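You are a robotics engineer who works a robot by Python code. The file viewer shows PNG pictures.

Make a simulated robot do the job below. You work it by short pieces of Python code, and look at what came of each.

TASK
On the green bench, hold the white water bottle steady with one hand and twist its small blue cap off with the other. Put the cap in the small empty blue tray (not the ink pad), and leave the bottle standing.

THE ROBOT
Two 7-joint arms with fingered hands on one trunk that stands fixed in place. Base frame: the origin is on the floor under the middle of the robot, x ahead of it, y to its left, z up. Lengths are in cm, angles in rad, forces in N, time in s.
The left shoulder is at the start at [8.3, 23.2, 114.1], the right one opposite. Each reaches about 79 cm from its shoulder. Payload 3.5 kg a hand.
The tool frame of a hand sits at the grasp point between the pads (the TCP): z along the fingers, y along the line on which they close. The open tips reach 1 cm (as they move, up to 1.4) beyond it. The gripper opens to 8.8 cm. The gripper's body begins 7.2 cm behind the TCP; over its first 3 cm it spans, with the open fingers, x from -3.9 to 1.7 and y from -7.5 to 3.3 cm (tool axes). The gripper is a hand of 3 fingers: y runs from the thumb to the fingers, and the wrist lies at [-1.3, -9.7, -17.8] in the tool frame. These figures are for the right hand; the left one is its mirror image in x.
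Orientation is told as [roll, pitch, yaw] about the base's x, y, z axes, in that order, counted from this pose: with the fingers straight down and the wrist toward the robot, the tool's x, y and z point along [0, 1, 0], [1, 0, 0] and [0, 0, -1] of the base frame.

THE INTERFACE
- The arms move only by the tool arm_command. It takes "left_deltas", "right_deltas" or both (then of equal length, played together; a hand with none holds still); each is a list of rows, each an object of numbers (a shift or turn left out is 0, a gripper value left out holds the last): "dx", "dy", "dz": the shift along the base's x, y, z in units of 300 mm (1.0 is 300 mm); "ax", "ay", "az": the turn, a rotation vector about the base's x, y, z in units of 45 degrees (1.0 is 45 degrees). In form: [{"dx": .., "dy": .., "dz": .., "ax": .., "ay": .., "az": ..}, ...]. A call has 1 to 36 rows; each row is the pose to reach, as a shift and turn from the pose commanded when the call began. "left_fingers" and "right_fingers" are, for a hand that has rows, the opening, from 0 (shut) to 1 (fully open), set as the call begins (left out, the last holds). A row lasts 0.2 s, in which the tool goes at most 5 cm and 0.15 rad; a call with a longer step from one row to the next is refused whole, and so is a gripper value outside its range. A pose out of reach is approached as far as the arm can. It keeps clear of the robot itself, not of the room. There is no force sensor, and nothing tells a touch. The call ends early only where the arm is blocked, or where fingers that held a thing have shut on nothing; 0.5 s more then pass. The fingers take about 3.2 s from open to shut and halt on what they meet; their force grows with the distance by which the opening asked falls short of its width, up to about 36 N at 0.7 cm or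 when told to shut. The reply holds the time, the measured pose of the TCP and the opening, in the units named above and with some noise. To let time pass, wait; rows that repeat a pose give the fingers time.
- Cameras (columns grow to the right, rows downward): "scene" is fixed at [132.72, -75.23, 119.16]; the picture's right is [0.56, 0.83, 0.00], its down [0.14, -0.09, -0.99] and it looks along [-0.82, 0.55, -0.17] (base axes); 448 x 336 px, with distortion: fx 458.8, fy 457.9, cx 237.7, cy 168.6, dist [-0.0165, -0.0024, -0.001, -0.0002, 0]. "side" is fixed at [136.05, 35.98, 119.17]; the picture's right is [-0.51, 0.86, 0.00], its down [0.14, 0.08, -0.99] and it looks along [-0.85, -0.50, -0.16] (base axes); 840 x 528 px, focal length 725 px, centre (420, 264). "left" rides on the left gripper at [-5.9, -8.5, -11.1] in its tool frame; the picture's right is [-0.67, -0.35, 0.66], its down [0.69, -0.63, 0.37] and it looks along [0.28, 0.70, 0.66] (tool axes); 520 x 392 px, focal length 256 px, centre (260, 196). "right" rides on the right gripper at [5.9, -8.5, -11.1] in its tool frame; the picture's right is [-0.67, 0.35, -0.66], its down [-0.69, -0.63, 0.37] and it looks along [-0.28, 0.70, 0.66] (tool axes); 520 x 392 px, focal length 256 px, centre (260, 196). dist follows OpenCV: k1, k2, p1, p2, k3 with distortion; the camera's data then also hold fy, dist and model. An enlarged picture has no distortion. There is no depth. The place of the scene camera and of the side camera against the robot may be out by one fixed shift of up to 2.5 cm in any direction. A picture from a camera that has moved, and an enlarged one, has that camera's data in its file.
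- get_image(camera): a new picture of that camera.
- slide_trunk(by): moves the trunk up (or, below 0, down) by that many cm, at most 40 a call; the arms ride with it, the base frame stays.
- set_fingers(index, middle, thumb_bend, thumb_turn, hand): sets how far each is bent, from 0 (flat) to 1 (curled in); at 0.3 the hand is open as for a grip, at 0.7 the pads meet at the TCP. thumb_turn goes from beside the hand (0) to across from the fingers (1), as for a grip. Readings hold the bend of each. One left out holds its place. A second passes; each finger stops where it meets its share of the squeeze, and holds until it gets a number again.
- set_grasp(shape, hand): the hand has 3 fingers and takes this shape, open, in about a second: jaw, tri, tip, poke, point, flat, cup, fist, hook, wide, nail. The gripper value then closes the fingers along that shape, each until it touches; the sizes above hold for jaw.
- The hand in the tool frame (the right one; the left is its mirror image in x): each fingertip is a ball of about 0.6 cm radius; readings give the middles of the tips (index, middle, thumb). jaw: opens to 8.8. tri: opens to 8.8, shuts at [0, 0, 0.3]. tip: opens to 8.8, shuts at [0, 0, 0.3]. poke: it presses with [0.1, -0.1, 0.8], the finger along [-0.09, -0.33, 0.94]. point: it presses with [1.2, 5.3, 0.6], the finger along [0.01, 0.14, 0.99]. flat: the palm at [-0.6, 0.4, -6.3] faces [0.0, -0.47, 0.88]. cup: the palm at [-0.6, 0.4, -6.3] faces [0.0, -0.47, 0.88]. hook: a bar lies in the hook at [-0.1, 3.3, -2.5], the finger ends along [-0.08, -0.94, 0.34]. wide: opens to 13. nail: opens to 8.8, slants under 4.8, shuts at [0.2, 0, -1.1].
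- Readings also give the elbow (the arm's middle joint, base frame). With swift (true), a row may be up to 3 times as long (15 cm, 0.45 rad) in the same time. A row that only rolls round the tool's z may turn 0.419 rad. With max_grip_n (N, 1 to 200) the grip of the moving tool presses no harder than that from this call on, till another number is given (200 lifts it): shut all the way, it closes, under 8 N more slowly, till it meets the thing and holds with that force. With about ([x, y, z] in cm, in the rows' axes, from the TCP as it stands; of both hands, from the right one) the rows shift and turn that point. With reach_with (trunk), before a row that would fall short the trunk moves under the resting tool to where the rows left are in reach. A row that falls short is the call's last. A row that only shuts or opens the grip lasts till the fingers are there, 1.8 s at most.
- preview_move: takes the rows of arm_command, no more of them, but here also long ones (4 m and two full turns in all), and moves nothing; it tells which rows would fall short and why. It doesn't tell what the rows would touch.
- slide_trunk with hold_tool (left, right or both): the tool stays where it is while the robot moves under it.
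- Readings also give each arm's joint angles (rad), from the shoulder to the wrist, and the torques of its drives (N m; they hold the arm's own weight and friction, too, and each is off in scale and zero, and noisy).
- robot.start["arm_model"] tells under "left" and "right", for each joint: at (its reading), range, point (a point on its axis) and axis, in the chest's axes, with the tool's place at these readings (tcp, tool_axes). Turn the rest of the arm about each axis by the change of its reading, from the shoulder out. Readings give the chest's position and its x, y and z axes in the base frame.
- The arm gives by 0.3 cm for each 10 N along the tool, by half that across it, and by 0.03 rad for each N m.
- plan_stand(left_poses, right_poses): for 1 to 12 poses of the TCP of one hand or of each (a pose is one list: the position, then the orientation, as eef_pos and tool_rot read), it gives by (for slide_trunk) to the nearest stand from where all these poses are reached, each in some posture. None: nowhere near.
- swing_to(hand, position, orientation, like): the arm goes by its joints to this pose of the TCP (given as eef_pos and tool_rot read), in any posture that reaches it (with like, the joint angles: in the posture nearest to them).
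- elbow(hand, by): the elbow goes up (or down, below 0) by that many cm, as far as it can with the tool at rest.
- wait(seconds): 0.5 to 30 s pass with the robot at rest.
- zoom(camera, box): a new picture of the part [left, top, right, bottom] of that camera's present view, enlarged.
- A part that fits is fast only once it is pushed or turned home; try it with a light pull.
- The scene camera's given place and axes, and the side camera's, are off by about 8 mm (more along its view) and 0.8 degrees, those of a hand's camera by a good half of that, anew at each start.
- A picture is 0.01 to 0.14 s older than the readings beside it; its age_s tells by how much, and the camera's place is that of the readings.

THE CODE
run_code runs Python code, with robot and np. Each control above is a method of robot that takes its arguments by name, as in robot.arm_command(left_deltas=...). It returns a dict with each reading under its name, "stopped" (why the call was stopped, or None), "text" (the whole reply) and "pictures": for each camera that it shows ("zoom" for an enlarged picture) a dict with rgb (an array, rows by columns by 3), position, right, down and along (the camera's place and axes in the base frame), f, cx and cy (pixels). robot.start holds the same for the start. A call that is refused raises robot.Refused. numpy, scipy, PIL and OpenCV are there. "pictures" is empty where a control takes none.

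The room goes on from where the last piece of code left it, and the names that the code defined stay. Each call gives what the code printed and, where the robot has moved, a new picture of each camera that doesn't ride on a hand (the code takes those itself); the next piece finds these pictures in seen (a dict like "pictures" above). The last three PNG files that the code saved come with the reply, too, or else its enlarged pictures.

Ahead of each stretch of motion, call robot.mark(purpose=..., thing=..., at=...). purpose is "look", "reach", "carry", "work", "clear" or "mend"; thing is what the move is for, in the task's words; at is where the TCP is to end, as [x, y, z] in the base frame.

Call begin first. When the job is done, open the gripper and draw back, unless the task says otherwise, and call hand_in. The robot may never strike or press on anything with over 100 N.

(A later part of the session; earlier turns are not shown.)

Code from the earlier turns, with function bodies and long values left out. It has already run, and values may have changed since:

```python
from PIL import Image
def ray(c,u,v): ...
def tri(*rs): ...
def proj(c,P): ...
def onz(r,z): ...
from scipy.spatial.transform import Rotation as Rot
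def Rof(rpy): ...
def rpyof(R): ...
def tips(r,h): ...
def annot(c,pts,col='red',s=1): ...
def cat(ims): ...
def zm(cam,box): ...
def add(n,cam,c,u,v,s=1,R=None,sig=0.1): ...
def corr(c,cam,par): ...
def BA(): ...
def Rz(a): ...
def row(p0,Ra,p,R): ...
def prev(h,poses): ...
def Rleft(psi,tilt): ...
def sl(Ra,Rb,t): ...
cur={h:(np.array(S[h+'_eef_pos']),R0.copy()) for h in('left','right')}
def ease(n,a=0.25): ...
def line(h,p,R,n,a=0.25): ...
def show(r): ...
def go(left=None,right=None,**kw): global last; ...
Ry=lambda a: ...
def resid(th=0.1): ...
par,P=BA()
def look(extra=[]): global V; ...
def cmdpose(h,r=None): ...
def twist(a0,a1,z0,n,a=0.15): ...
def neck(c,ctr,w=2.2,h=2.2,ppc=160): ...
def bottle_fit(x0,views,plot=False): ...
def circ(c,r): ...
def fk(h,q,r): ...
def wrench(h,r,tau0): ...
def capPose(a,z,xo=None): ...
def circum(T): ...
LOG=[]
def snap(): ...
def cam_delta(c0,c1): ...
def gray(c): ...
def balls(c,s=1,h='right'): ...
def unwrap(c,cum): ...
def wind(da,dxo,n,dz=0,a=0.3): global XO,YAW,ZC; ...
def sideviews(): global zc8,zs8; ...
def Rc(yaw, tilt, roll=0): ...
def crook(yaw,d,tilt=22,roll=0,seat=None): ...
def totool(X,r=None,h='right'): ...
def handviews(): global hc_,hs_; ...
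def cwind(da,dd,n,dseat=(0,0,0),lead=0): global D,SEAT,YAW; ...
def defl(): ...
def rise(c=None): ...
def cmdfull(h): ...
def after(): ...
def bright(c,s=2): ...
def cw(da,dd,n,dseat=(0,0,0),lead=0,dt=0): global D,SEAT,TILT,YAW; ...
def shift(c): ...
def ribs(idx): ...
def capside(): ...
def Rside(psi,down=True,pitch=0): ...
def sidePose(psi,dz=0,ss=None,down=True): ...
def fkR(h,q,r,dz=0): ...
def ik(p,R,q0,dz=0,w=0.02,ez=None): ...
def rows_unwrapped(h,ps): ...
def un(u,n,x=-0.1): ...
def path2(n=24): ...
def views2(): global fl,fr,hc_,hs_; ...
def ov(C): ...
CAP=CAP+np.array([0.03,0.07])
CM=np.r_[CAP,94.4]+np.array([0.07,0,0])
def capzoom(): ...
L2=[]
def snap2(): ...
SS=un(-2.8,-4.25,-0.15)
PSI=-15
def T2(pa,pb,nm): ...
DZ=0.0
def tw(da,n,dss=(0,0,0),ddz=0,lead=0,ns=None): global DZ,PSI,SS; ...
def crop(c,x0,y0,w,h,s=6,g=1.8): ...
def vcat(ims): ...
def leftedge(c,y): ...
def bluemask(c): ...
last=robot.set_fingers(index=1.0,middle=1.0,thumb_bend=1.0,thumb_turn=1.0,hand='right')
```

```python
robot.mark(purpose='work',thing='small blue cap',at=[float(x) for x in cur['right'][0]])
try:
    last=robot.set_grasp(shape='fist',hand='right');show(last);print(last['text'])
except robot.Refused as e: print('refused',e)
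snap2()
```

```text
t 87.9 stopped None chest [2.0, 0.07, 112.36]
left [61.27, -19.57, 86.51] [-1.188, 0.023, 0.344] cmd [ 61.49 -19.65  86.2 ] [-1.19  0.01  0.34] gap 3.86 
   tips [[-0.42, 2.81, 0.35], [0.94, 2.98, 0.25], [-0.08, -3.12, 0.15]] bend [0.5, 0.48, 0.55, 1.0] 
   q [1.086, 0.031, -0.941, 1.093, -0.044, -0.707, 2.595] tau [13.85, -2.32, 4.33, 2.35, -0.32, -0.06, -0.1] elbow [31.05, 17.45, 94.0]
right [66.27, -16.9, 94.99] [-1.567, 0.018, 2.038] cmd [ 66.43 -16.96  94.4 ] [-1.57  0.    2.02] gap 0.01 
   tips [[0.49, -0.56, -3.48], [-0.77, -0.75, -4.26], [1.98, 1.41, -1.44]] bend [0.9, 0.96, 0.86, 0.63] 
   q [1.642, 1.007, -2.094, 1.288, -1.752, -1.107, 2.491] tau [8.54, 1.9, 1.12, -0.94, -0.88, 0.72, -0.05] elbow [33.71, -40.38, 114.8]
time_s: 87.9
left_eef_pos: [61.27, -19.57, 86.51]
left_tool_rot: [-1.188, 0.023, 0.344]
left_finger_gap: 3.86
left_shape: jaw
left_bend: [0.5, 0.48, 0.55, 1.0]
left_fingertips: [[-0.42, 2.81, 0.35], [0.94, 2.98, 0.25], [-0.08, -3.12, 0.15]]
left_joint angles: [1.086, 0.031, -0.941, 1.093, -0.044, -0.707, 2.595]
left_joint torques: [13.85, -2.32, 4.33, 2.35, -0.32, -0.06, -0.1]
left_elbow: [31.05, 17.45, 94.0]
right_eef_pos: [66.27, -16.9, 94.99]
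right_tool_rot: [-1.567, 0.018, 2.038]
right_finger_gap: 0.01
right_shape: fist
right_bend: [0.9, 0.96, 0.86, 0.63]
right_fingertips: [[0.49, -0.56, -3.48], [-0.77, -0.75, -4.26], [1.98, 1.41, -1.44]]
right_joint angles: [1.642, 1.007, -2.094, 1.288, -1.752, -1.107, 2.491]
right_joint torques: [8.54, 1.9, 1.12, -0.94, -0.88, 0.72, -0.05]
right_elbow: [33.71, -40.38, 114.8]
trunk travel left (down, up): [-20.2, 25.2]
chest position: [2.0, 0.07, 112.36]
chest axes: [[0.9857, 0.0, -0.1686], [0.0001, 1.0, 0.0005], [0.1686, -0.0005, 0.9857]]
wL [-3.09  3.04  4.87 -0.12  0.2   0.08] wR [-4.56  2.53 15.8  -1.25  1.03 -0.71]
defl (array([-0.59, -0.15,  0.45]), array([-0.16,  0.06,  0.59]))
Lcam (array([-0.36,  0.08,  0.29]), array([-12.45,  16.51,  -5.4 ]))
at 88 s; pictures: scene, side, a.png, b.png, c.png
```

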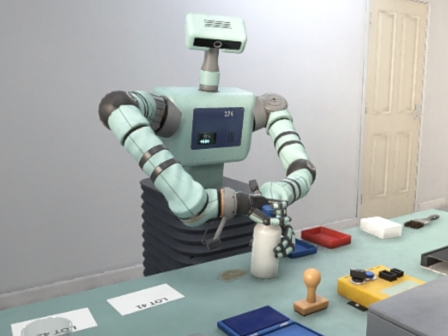

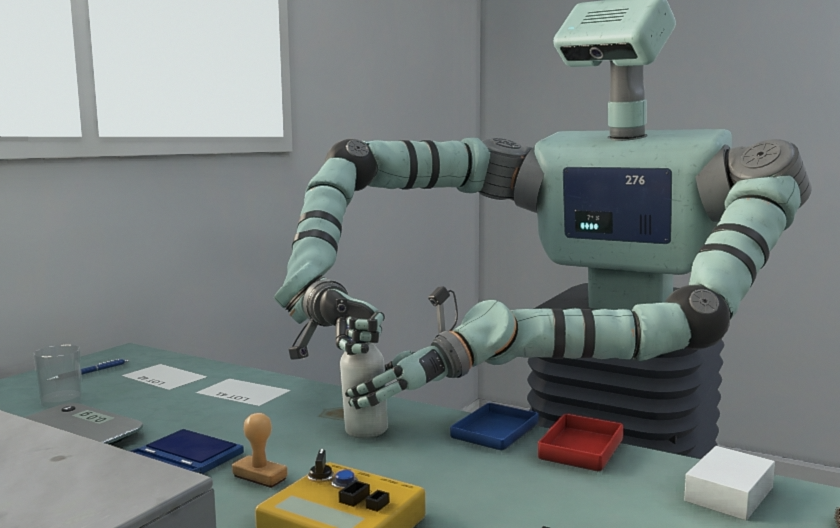

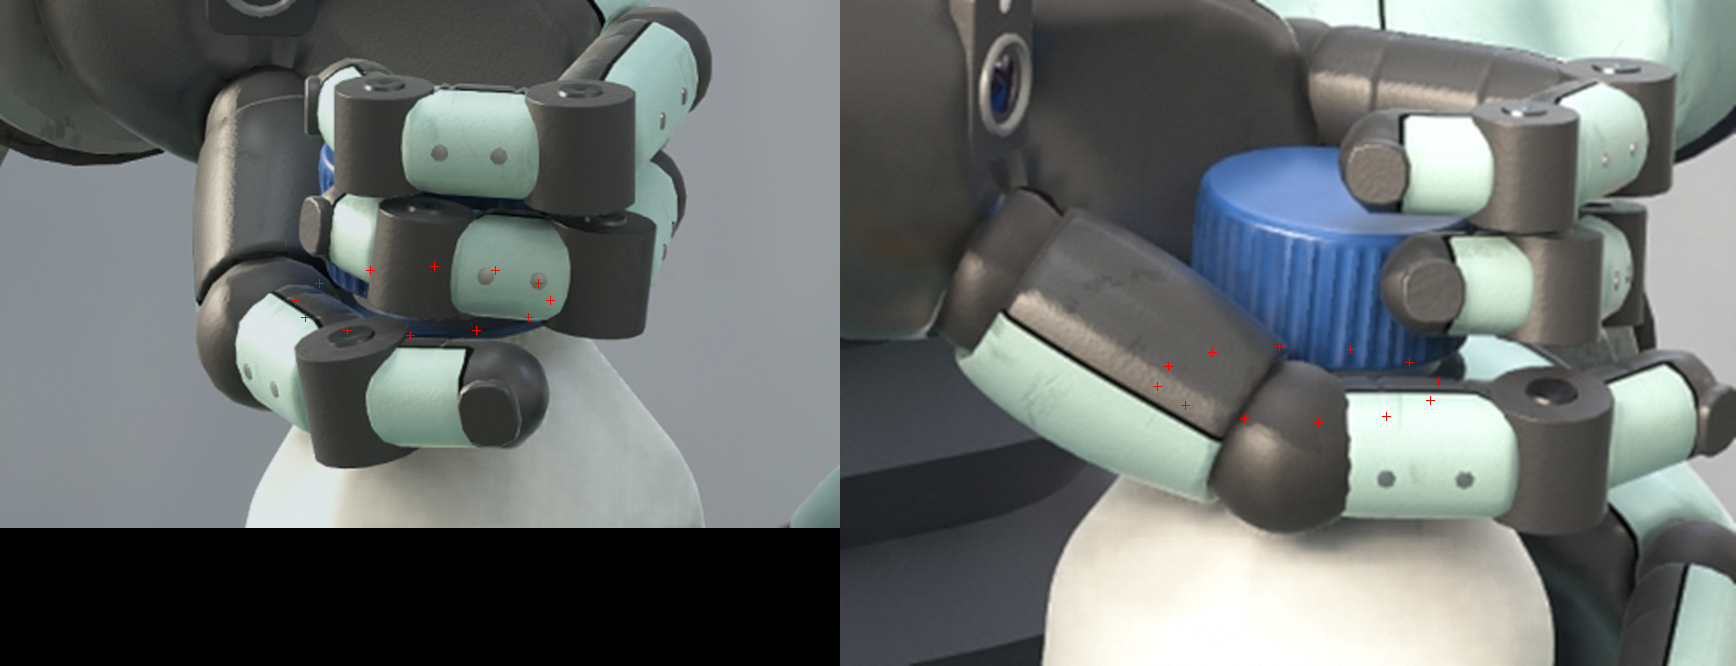

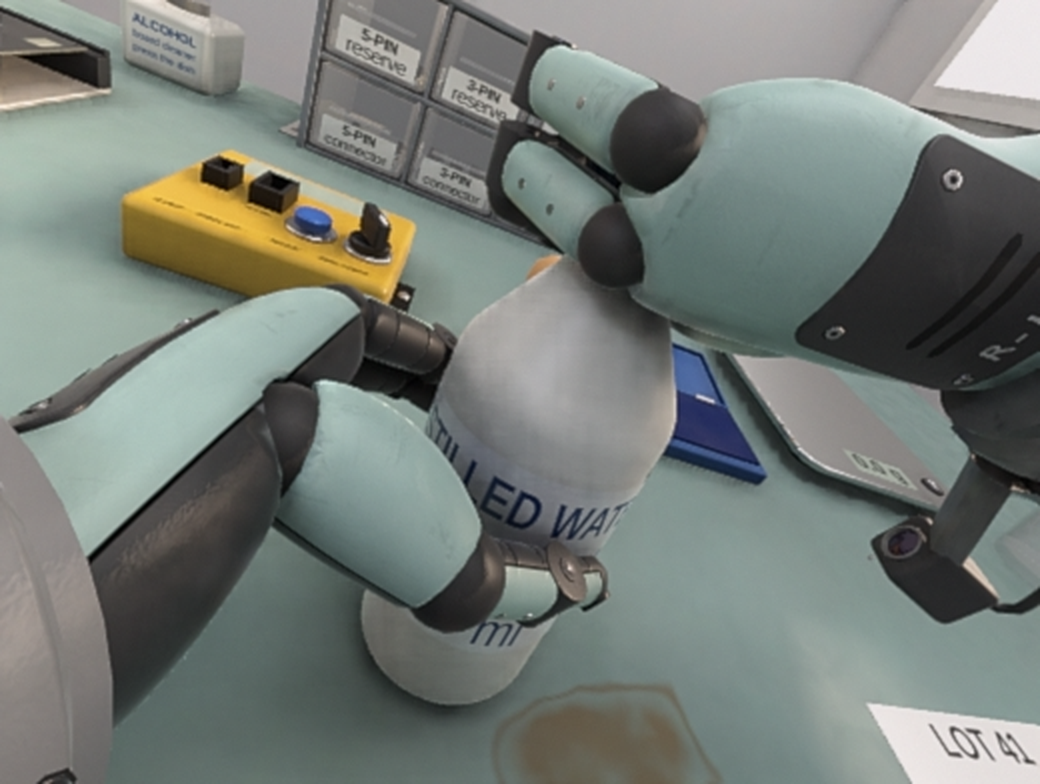

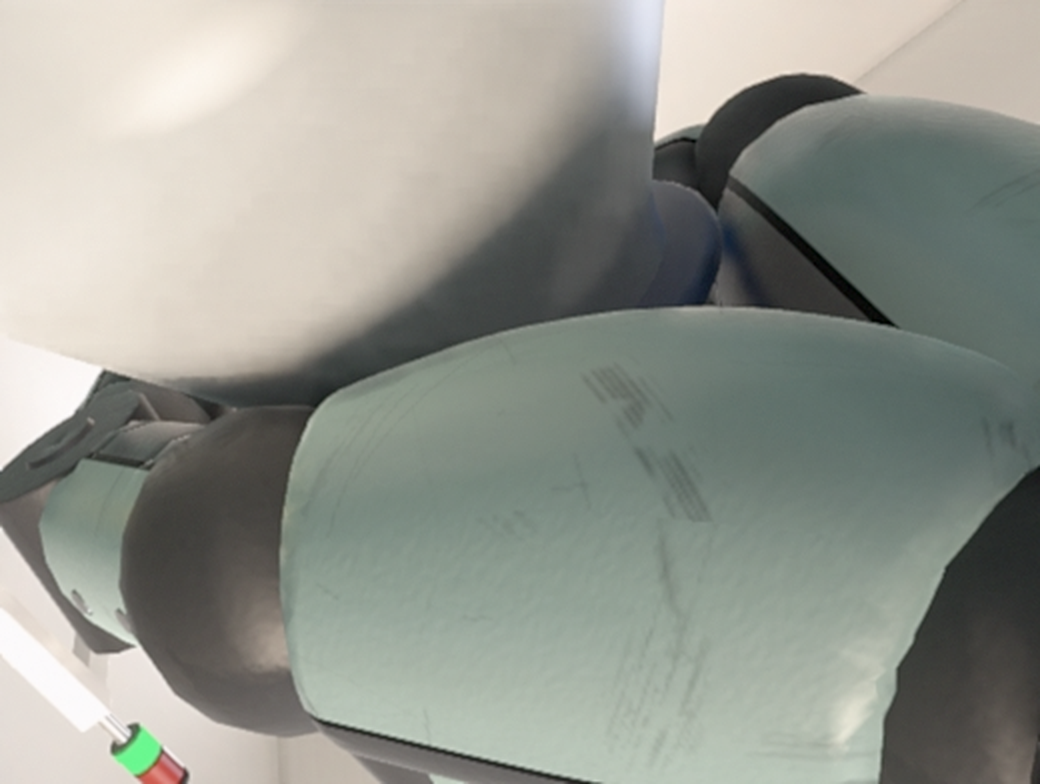

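```python
_,a,b,fl,zr=L2[-1]
T2((262,335),(1290,452),'tMCP');T2((352,385),(1550,455),'tIP');T2((495,392),(1705,410),'ttip');T2((270,140),(1010,280),'tCMC')
T2((425,207),(1545,240),'iDIPtop');T2((598,219),(1595,205),'iPIPtop');T2((445,165),(1333,187),'captop')
V={'side':corr(zm('side',[270,310,480,445]),'side',par),'scene':corr(zm('scene',[205,195,325,285]),'scene',par)}
pts=list(circ(np.r_[CAP,80.15],2.92))+list(circ(np.r_[CAP,90],2.92))
annot(V['side'],pts,s=2).save('a.png');annot(V['scene'],pts,s=3).save('b.png')
fr=corr(robot.get_image(camera='right')['pictures']['right'],'right',par);annot(fr,[],s=2).save('c.png')
```

```text
tMCP [ 2.12 -1.94 -4.5 ] u,n -3.83 -3.05 [0.02 0.02]
tIP [ 2.07 -0.44 -2.04] u,n -1.35 -1.59 [0.06 0.06]
ttip [ 1.8   1.45 -0.99] u,n 0.81 -1.55 [0.09 0.09]
tCMC [ 0.5  -2.4  -7.79] u,n -5.79 -5.73 [0.01 0.01]
iDIPtop [-0.1   0.39 -2.52] u,n -0.84 -2.41 [0.02 0.02]
iPIPtop [ 0.01  2.47 -2.8 ] u,n 0.86 -3.63 [0.03 0.03]
captop [-0.18  0.29 -5.05] u,n -2.12 -4.59 [0.2 0.2]
at 88 s; pictures: a.png, b.png, c.png
```

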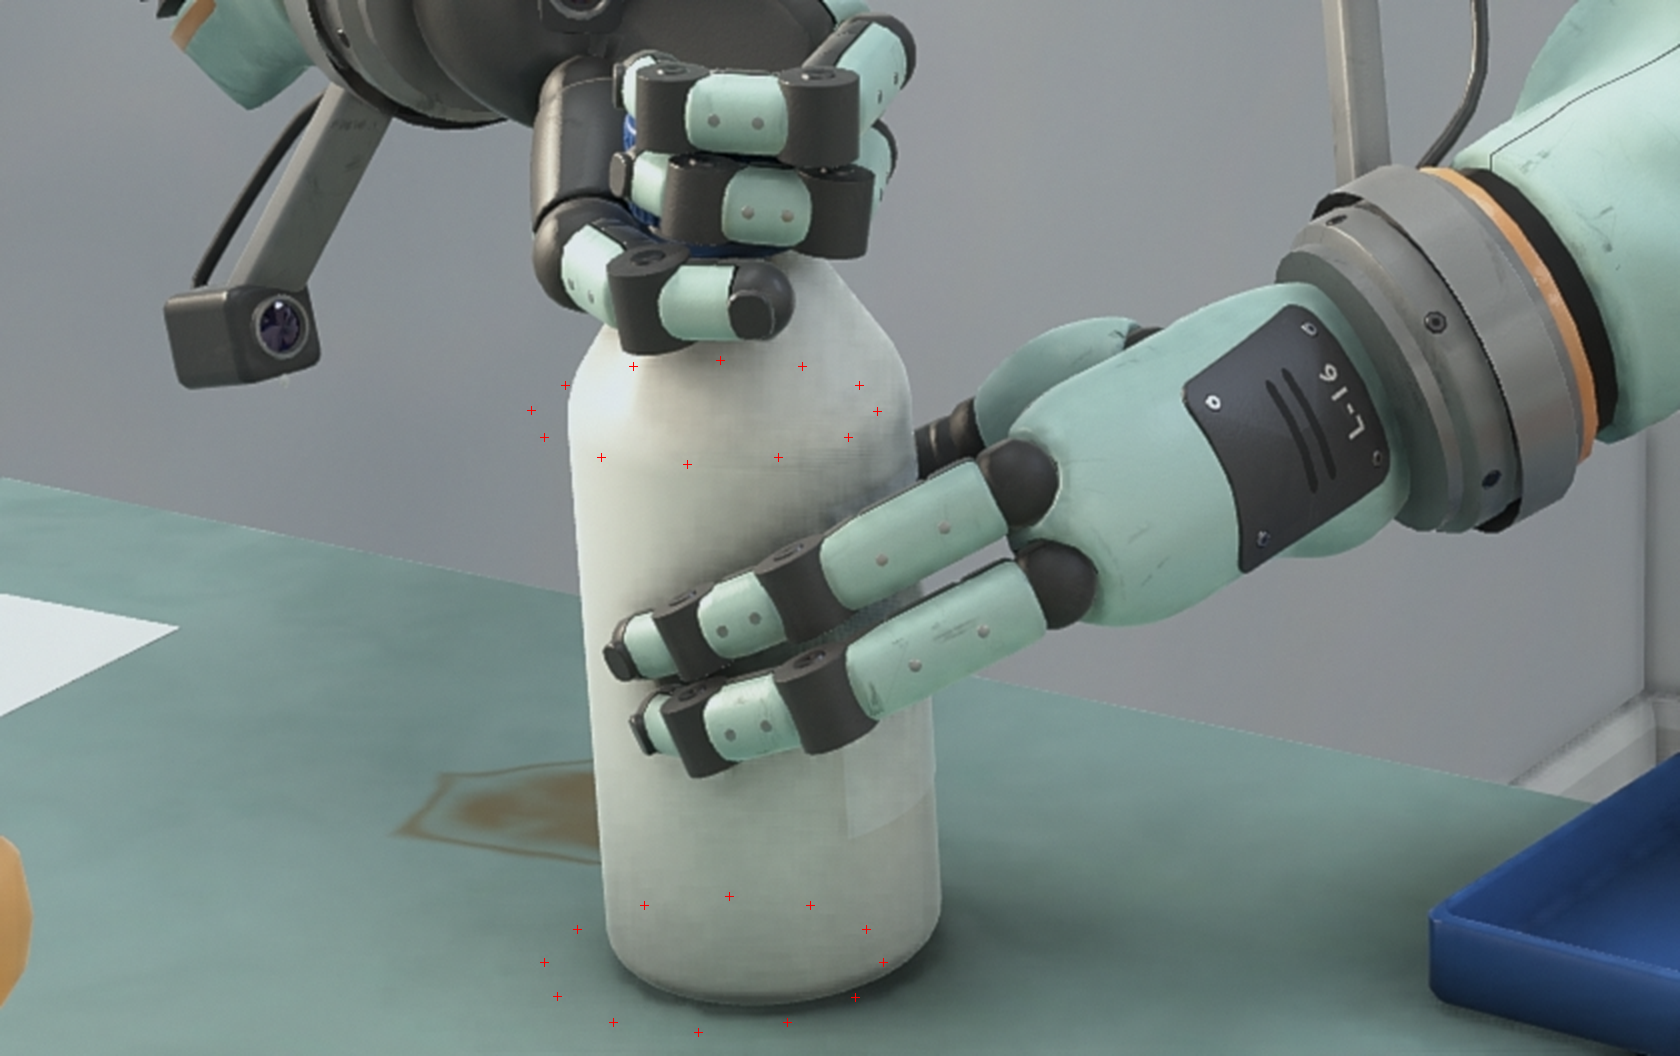

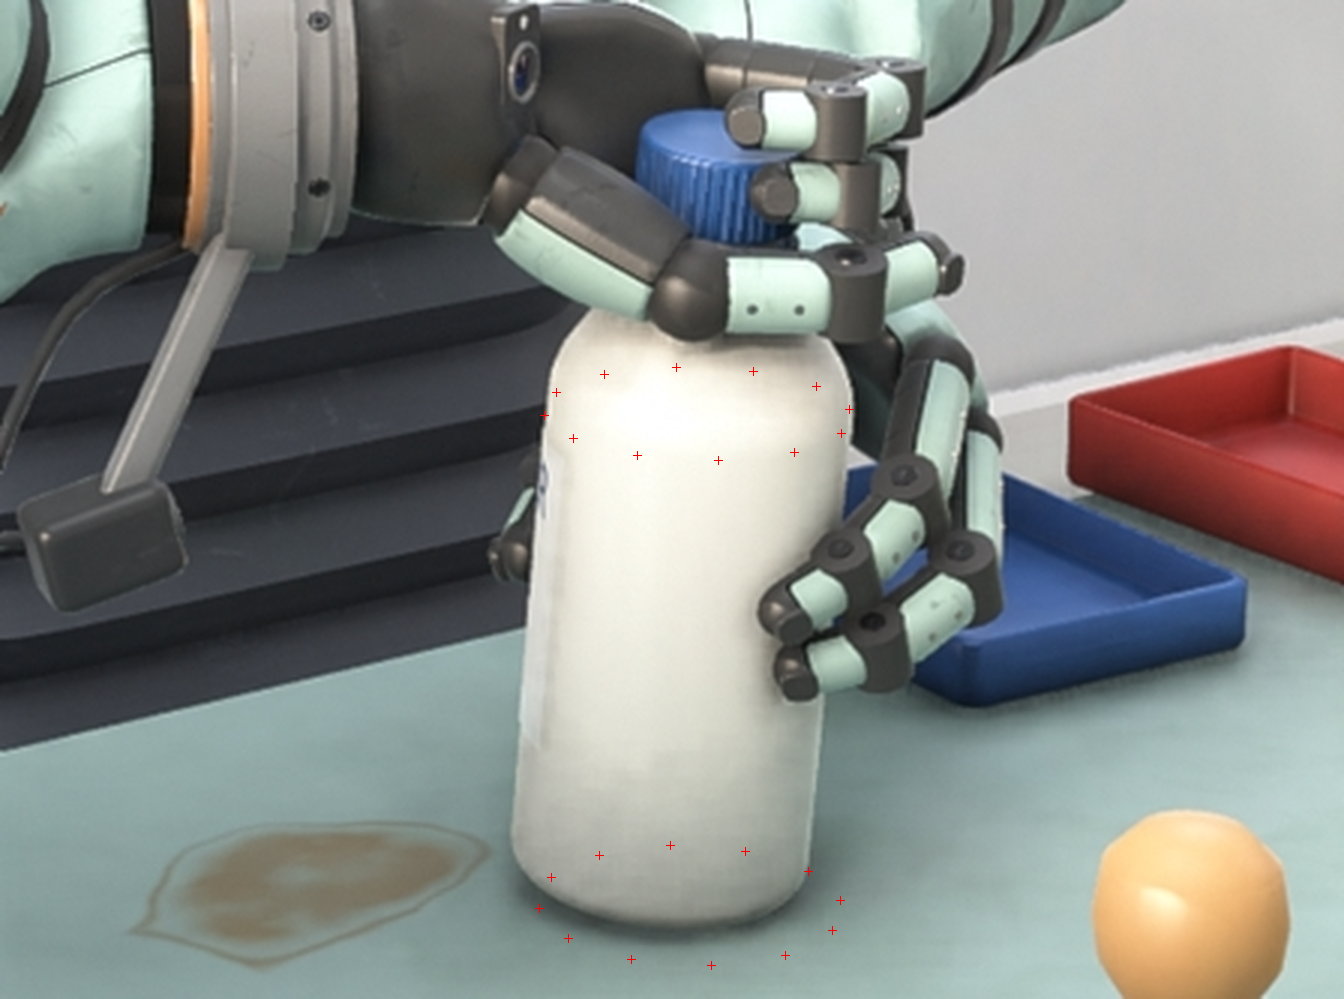

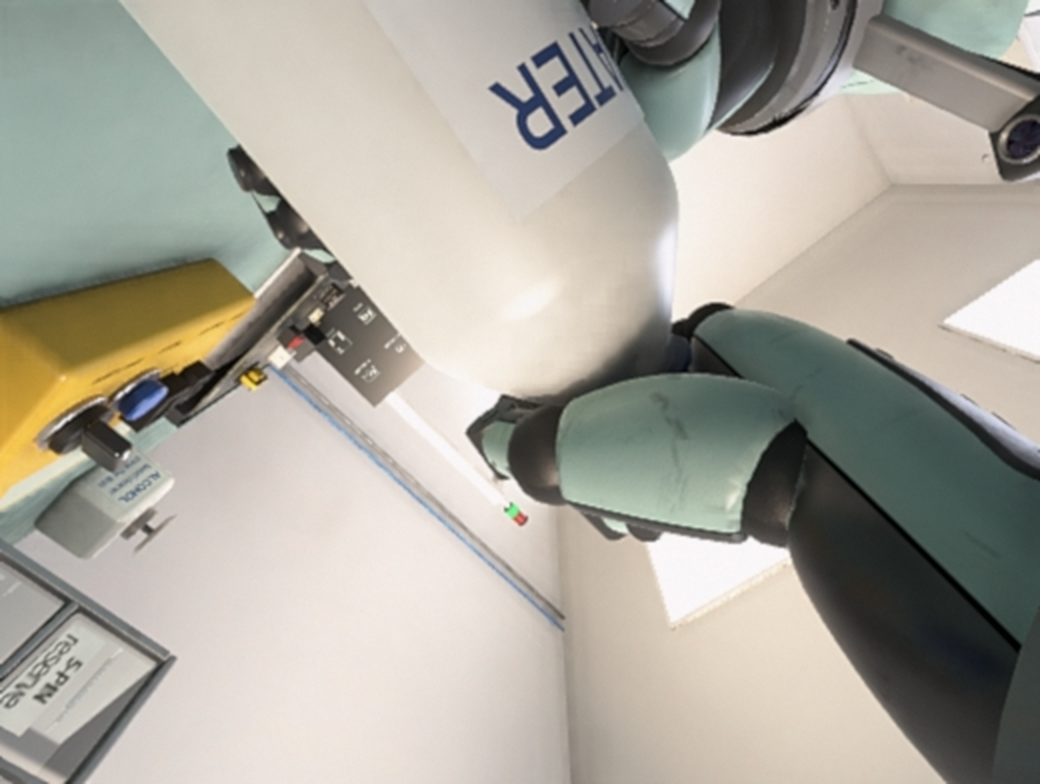

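```python
_,a,b,fl,zr=L2[-1]
T2((335,228),(1428,285),'itip');T2((345,105),(1385,160),'mtip')
robot.mark(purpose='mend',thing='white water bottle',at=[float(x) for x in cur['right'][0]])
last=robot.set_fingers(index=0.55,middle=0.7,thumb_bend=0.12,thumb_turn=0.97,hand='right');show(last)
snap2()
def wide():
    global V
    V={'side':corr(zm('side',[270,310,480,445]),'side',par),'scene':corr(zm('scene',[205,195,325,285]),'scene',par)}
    pts=list(circ(np.r_[CAP,80.15],2.92))+list(circ(np.r_[CAP,90],2.92))
    cat([annot(V['side'],pts),annot(V['scene'],pts,s=2)]).save('c.png')
wide()
```

```text
itip [ 0.35 -0.83 -3.37] u,n -2.32 -2.58 [0.06 0.06]
mtip [-1.02 -0.81 -3.95] u,n -2.57 -3.1 [0.03 0.03]
t 89.2 stopped None chest [2.29, -0.21, 112.33]
left [61.49, -19.56, 86.39] [-1.185, 0.021, 0.346] cmd [ 61.49 -19.65  86.2 ] [-1.19  0.01  0.34] gap 3.84 
   tips [[-0.63, 2.91, 0.3], [0.82, 3.14, 0.26], [0.19, -3.01, 0.23]] bend [0.49, 0.47, 0.58, 1.0] 
   q [1.087, 0.028, -0.937, 1.089, -0.047, -0.71, 2.597] tau [12.67, -4.14, 3.38, 3.26, -0.22, 0.19, -0.19] elbow [30.8, 17.12, 94.11]
right [66.18, -16.97, 94.38] [-1.57, -0.002, 2.027] cmd [ 66.43 -16.96  94.4 ] [-1.57  0.    2.02] gap 5.57 
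   tips [[0.56, 1.05, -0.7], [-0.83, -0.39, -1.13], [0.34, -6.09, -0.32]] bend [0.73, 0.78, 0.14, 0.97] 
   q [1.625, 1.014, -2.079, 1.309, -1.73, -1.101, 2.459] tau [14.16, 4.66, 7.06, -2.86, 0.29, 0.15, -0.26] elbow [33.38, -40.68, 114.55]
wL [ 2.23  2.49  5.24 -0.07  0.43 -0.11] wR [-7.02  1.33  3.96 -0.78  0.65 -0.28]
defl (array([0.05, 0.05, 0.08]), array([-0.25, -0.01, -0.02]))
Lcam (array([ 0.05, -0.02,  0.23]), array([-11.22,  16.44,  -0.7 ]))
at 89 s; pictures: scene, side, a.png, b.png, c.png
```

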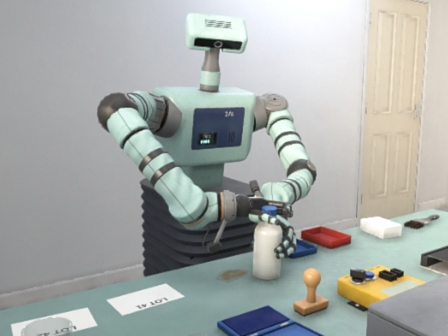

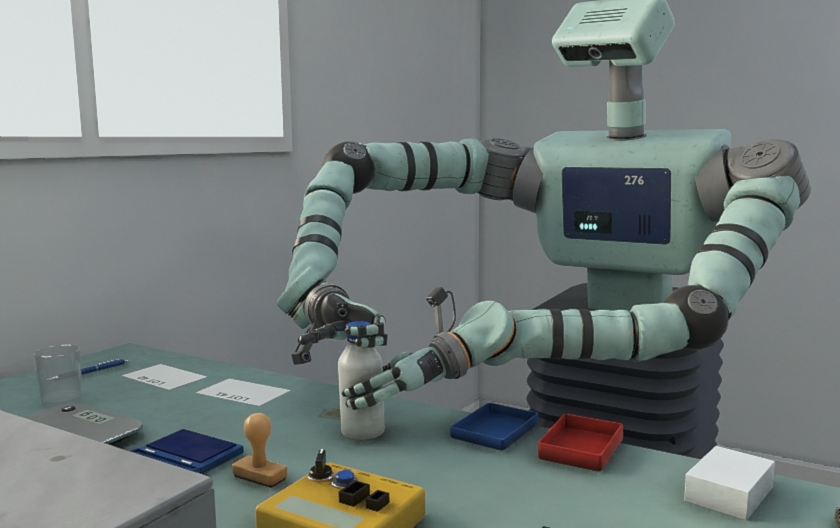

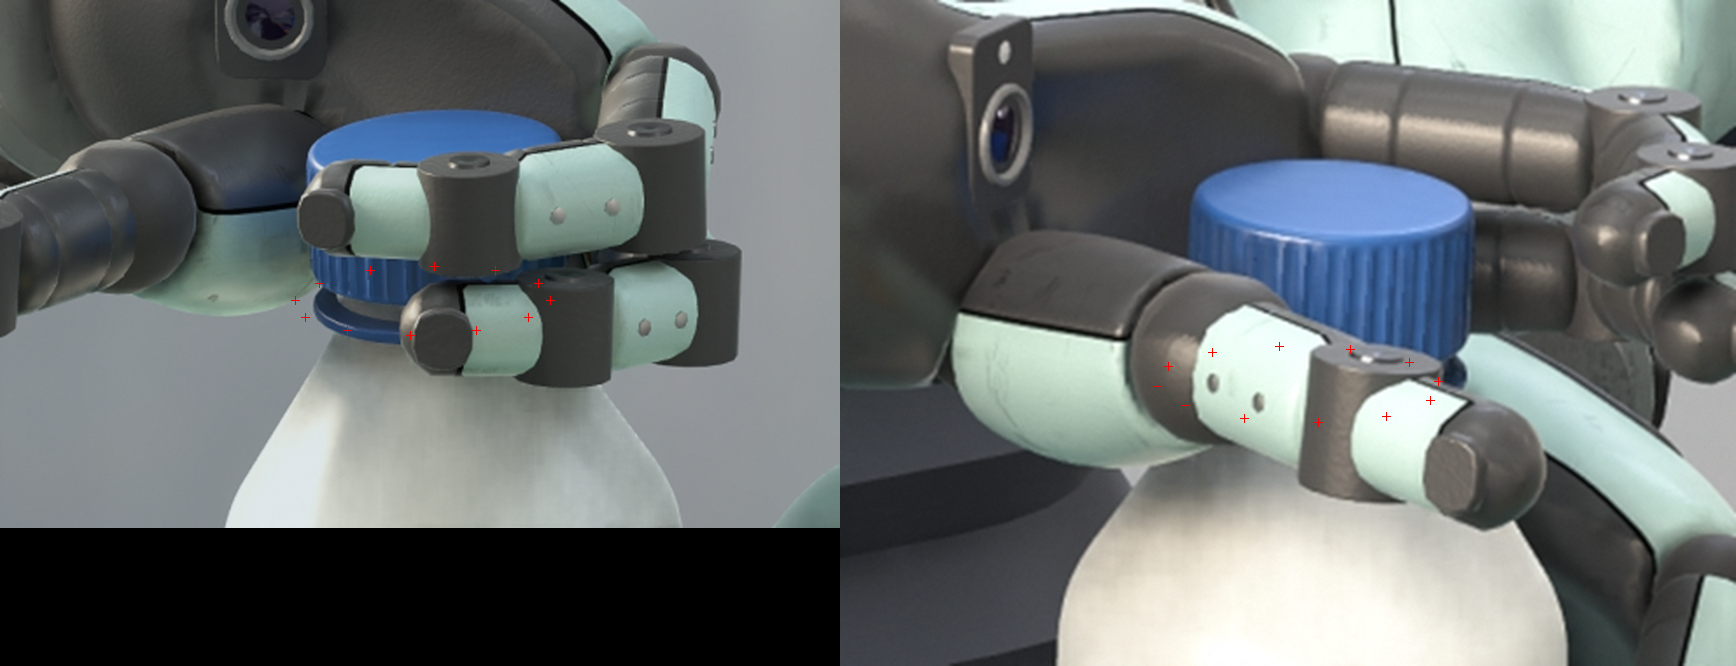

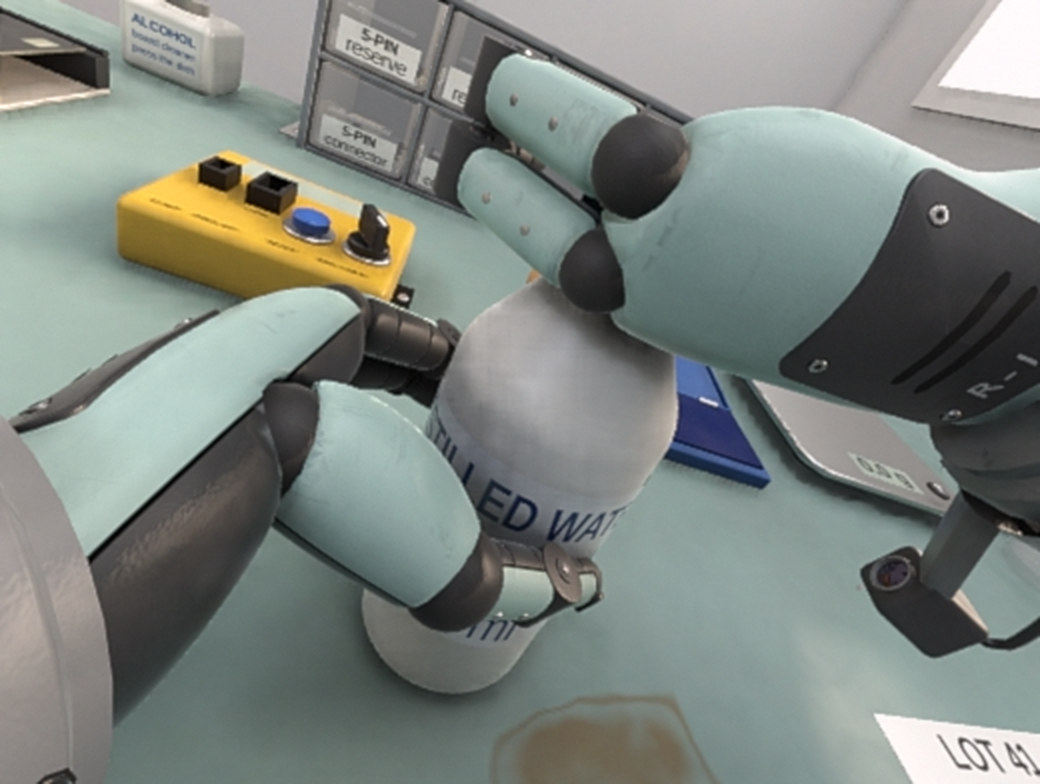

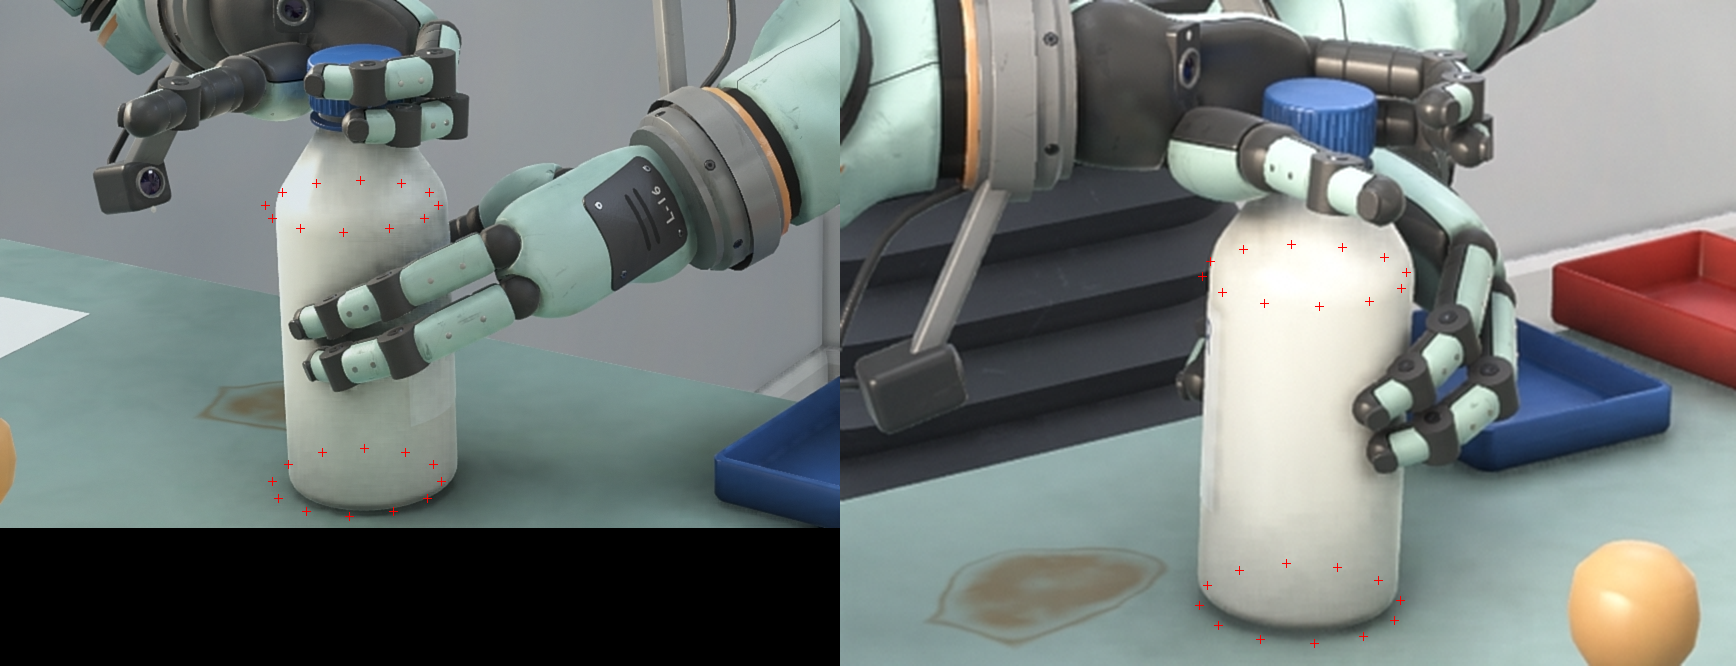

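```python
print(cmdpose('right'),cur['right'][0],cmdpose('left'),cur['left'][0])
CM0=CM.copy();SS0=SS.copy();CAP=np.array([61.15,-19.05]);CM1=np.r_[CAP,94.4]+[0.07,0,0];SS1=un(-3.1,-4.45,-0.15)
n=9;es=np.r_[ease(5,0.3),np.ones(4)];ta=np.r_[0,ease(8,0.25)]
ps=[]
for s,a_ in zip(es,ta):
    CM=CM0+(CM1-CM0)*s;ps.append(sidePose(PSI+(-15-PSI)*a_,DZ*(1-s),SS0+(SS1-SS0)*s))
print(max(Rot.from_matrix(a[1]@b[1].T).magnitude() for a,b in zip(ps[1:],ps[:-1])))
robot.mark(purpose='mend',thing='small blue cap',at=[float(x) for x in ps[-1][0]])
r=go(right=ps);PSI=-15;DZ=0;SS=SS1;CM=CM1
snap2();wide()
```

```text
[ 66.4  -16.93  94.36] [ 66.43 -16.96  94.4 ] [ 61.51 -19.68  86.24] [ 61.49 -19.65  86.2 ]
0.11926416555294589
t 91.5 stopped None chest [2.34, -0.14, 112.59]
left [61.58, -19.71, 86.33] [-1.185, 0.014, 0.347] cmd [ 61.49 -19.65  86.2 ] [-1.19  0.01  0.34] gap 3.82 
   tips [[-0.76, 2.86, 0.29], [0.82, 3.14, 0.26], [0.19, -3.01, 0.23]] bend [0.5, 0.47, 0.55, 1.0] 
   q [1.08, 0.023, -0.939, 1.08, -0.072, -0.702, 2.604] tau [13.77, -3.49, 4.16, 4.01, 0.0, 0.28, 0.14] elbow [30.85, 17.3, 93.97]
right [66.52, -19.84, 94.19] [-1.572, 0.003, 1.308] cmd [ 66.59 -19.83  94.25] [-1.57  0.    1.31] gap 6.86 
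   tips [[0.55, 2.31, 0.25], [-0.88, 0.57, 0.3], [1.16, -6.0, -0.47]] bend [0.55, 0.7, 0.02, 0.93] 
   q [1.52, 1.068, -1.854, 1.745, -0.496, -1.018, 1.18] tau [14.52, 4.04, 7.74, -1.05, -0.39, -0.29, -0.1] elbow [31.99, -41.81, 113.38]
wL [ 4.25 -0.69  1.33 -0.13 -0.15 -0.1 ] wR [-1.11 -0.94  0.62  0.04  0.05  0.17]
defl (array([-0.11, -0.01, -0.03]), array([-0.07, -0.01, -0.06]))
Lcam (array([ 0.05, -0.02,  0.09]), array([-10.42,   4.02,   0.68]))
at 91 s; pictures: scene, side, a.png, b.png, c.png
```

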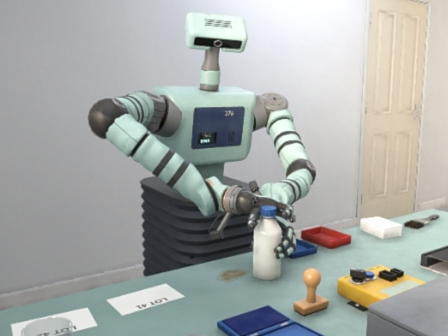

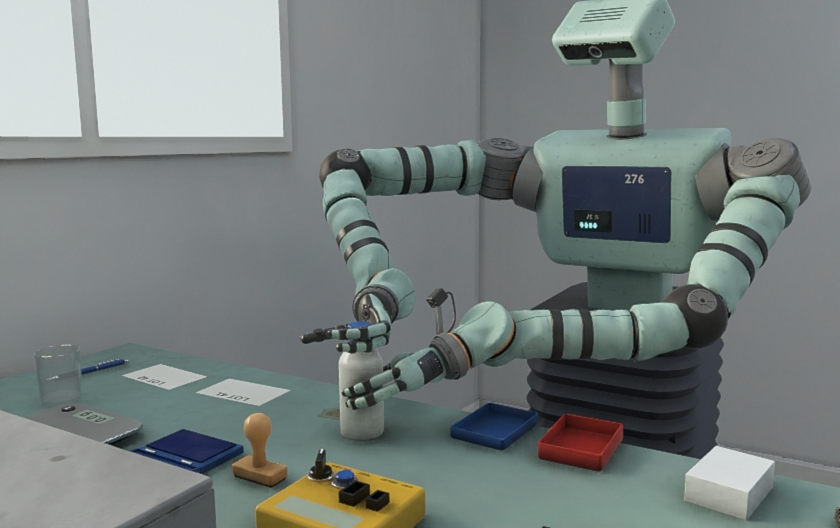

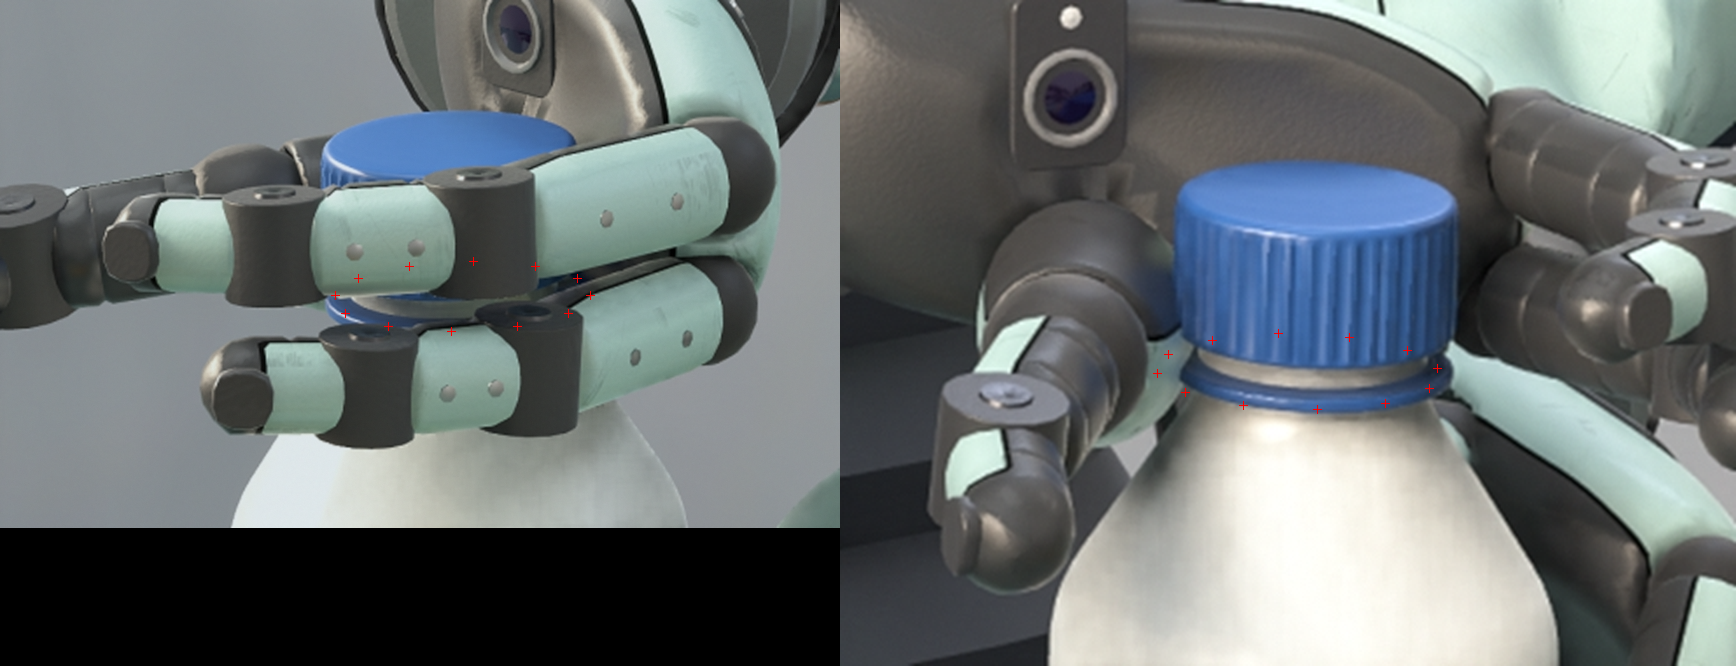

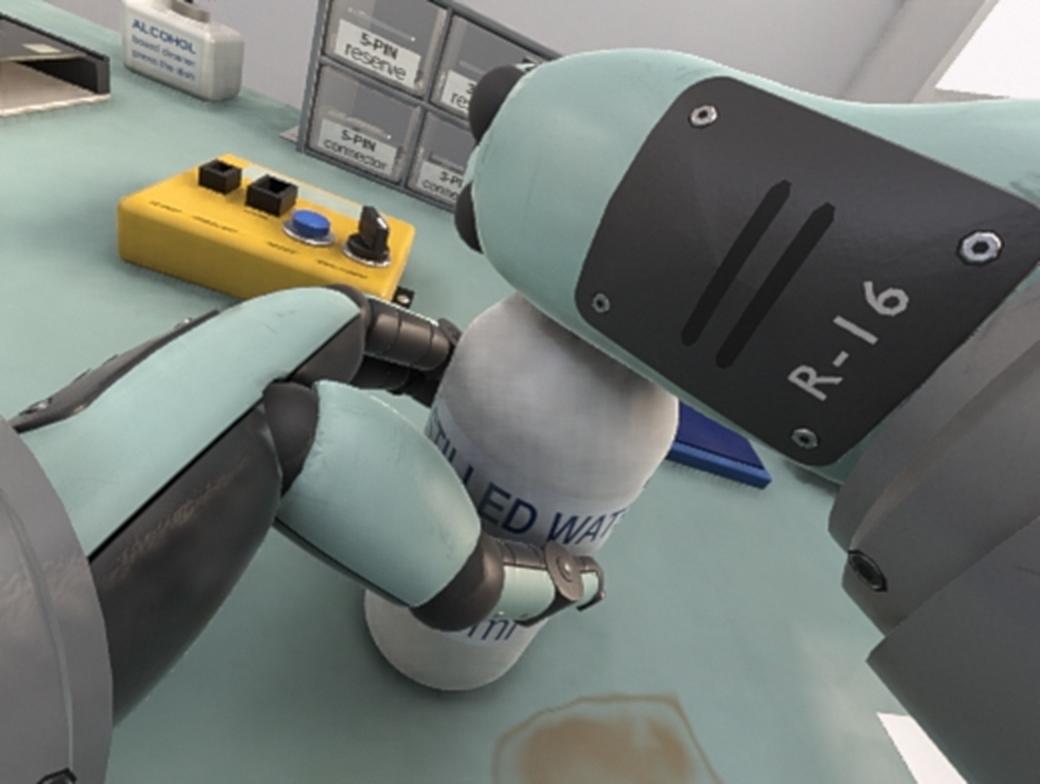

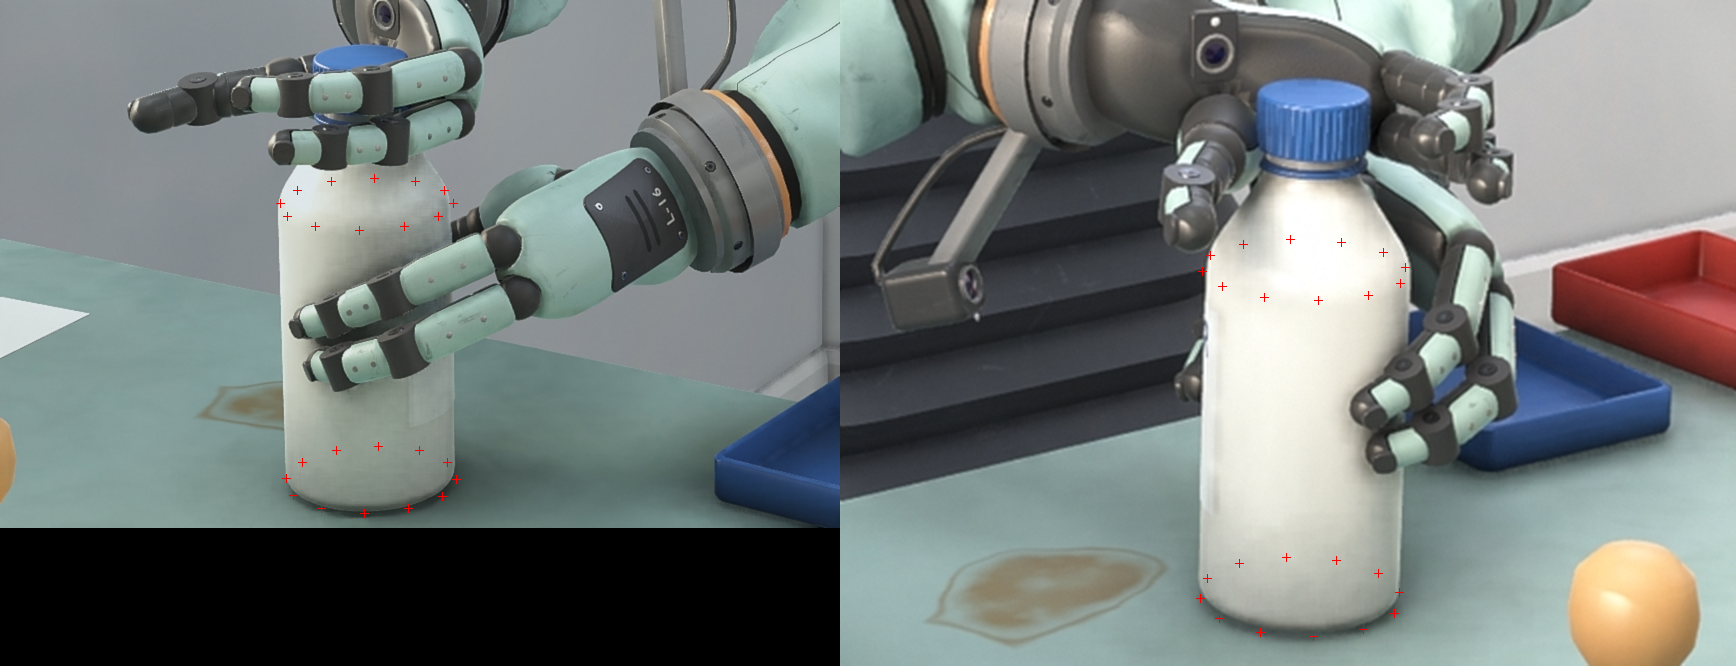

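```python
CAP=np.array([61.24,-19.05]);CM=np.r_[CAP,94.4]+[0.07,0,0];SS=un(-2.9,-4.72,-0.15)
p,R=sidePose(PSI)
robot.mark(purpose='reach',thing='small blue cap',at=[float(x) for x in p])
r=go(right=line('right',p,R,2))
last=robot.set_fingers(index=1.0,middle=1.0,thumb_bend=0.05,thumb_turn=0.97,hand='right');show(last)
last=robot.wait(seconds=0.8);show(last)
snap2()
```

```text
t 92.4 stopped None chest [2.38, -0.14, 112.58]
left [61.6, -19.74, 86.28] [-1.184, 0.011, 0.348] cmd [ 61.49 -19.65  86.2 ] [-1.19  0.01  0.34] gap 3.82 
   tips [[-0.71, 2.92, 0.24], [0.82, 3.14, 0.26], [-0.09, -3.02, 0.19]] bend [0.5, 0.47, 0.55, 0.99] 
   q [1.08, 0.023, -0.939, 1.08, -0.077, -0.702, 2.606] tau [14.18, -3.7, 4.66, 3.99, -0.12, 0.35, 0.33] elbow [30.85, 17.3, 93.97]
right [66.74, -20.15, 94.18] [-1.572, 0.003, 1.306] cmd [ 66.74 -20.16  94.25] [-1.57  0.    1.31] gap 6.72 
   tips [[0.55, 2.31, 0.25], [-0.88, 0.57, 0.3], [1.68, -5.78, -0.31]] bend [0.55, 0.7, 0.14, 0.88] 
   q [1.518, 1.072, -1.854, 1.74, -0.504, -1.012, 1.187] tau [13.81, 5.88, 7.79, -1.47, -0.47, -0.28, -0.06] elbow [31.8, -42.39, 113.17]
t 93.7 stopped None chest [2.38, -0.15, 112.58]
left [61.58, -19.76, 86.28] [-1.184, 0.013, 0.348] cmd [ 61.49 -19.65  86.2 ] [-1.19  0.01  0.34] gap 3.83 
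   tips [[-0.71, 2.92, 0.24], [0.87, 3.01, 0.4], [-0.33, -2.94, 0.22]] bend [0.5, 0.48, 0.55, 0.98] 
   q [1.08, 0.023, -0.939, 1.08, -0.073, -0.703, 2.604] tau [14.95, -3.18, 5.19, 4.68, -0.17, 0.32, 0.24] elbow [30.85, 17.3, 93.97]
right [66.76, -20.19, 94.21] [-1.572, 0.001, 1.306] cmd [ 66.74 -20.16  94.25] [-1.57  0.    1.31] gap 3.59 
   tips [[0.28, -1.48, -2.18], [-0.8, -1.6, -3.42], [0.47, -6.26, -0.36]] bend [0.85, 0.91, 0.13, 0.92] 
   q [1.518, 1.073, -1.852, 1.74, -0.504, -1.012, 1.187] tau [13.36, 4.91, 7.76, -1.05, -0.53, -0.3, -0.03] elbow [31.8, -42.39, 113.17]
t 94.5 stopped None chest [2.36, -0.13, 112.58]
left [61.55, -19.71, 86.32] [-1.184, 0.013, 0.348] cmd [ 61.49 -19.65  86.2 ] [-1.19  0.01  0.34] gap 3.83 
   tips [[-0.69, 2.81, 0.26], [0.87, 3.01, 0.4], [-0.33, -2.94, 0.22]] bend [0.5, 0.48, 0.55, 0.98] 
   q [1.079, 0.023, -0.939, 1.084, -0.075, -0.705, 2.606] tau [14.35, -3.79, 5.39, 4.21, -0.24, 0.32, 0.24] elbow [30.85, 17.3, 93.97]
right [66.74, -20.17, 94.21] [-1.571, -0.002, 1.307] cmd [ 66.74 -20.16  94.25] [-1.57  0.    1.31] gap 4.55 
   tips [[0.44, -1.22, -3.74], [-0.78, -1.26, -3.82], [0.47, -6.29, -0.36]] bend [0.93, 0.94, 0.11, 0.92] 
   q [1.517, 1.073, -1.852, 1.74, -0.506, -1.011, 1.19] tau [13.65, 4.66, 8.67, -0.75, -0.73, -0.38, -0.07] elbow [31.8, -42.39, 113.17]
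wL [ 2.05  0.48  0.38  0.    0.03 -0.21] wR [ 0.35  0.37 -0.43 -0.06  0.11 -0.38]
defl (array([ 0.06, -0.02, -0.07]), array([ 0.  , -0.01, -0.04]))
Lcam (array([-0.07,  0.04,  0.08]), array([-9.88,  2.48, -0.74]))
at 94 s; pictures: scene, side, a.png, b.png, c.png
```

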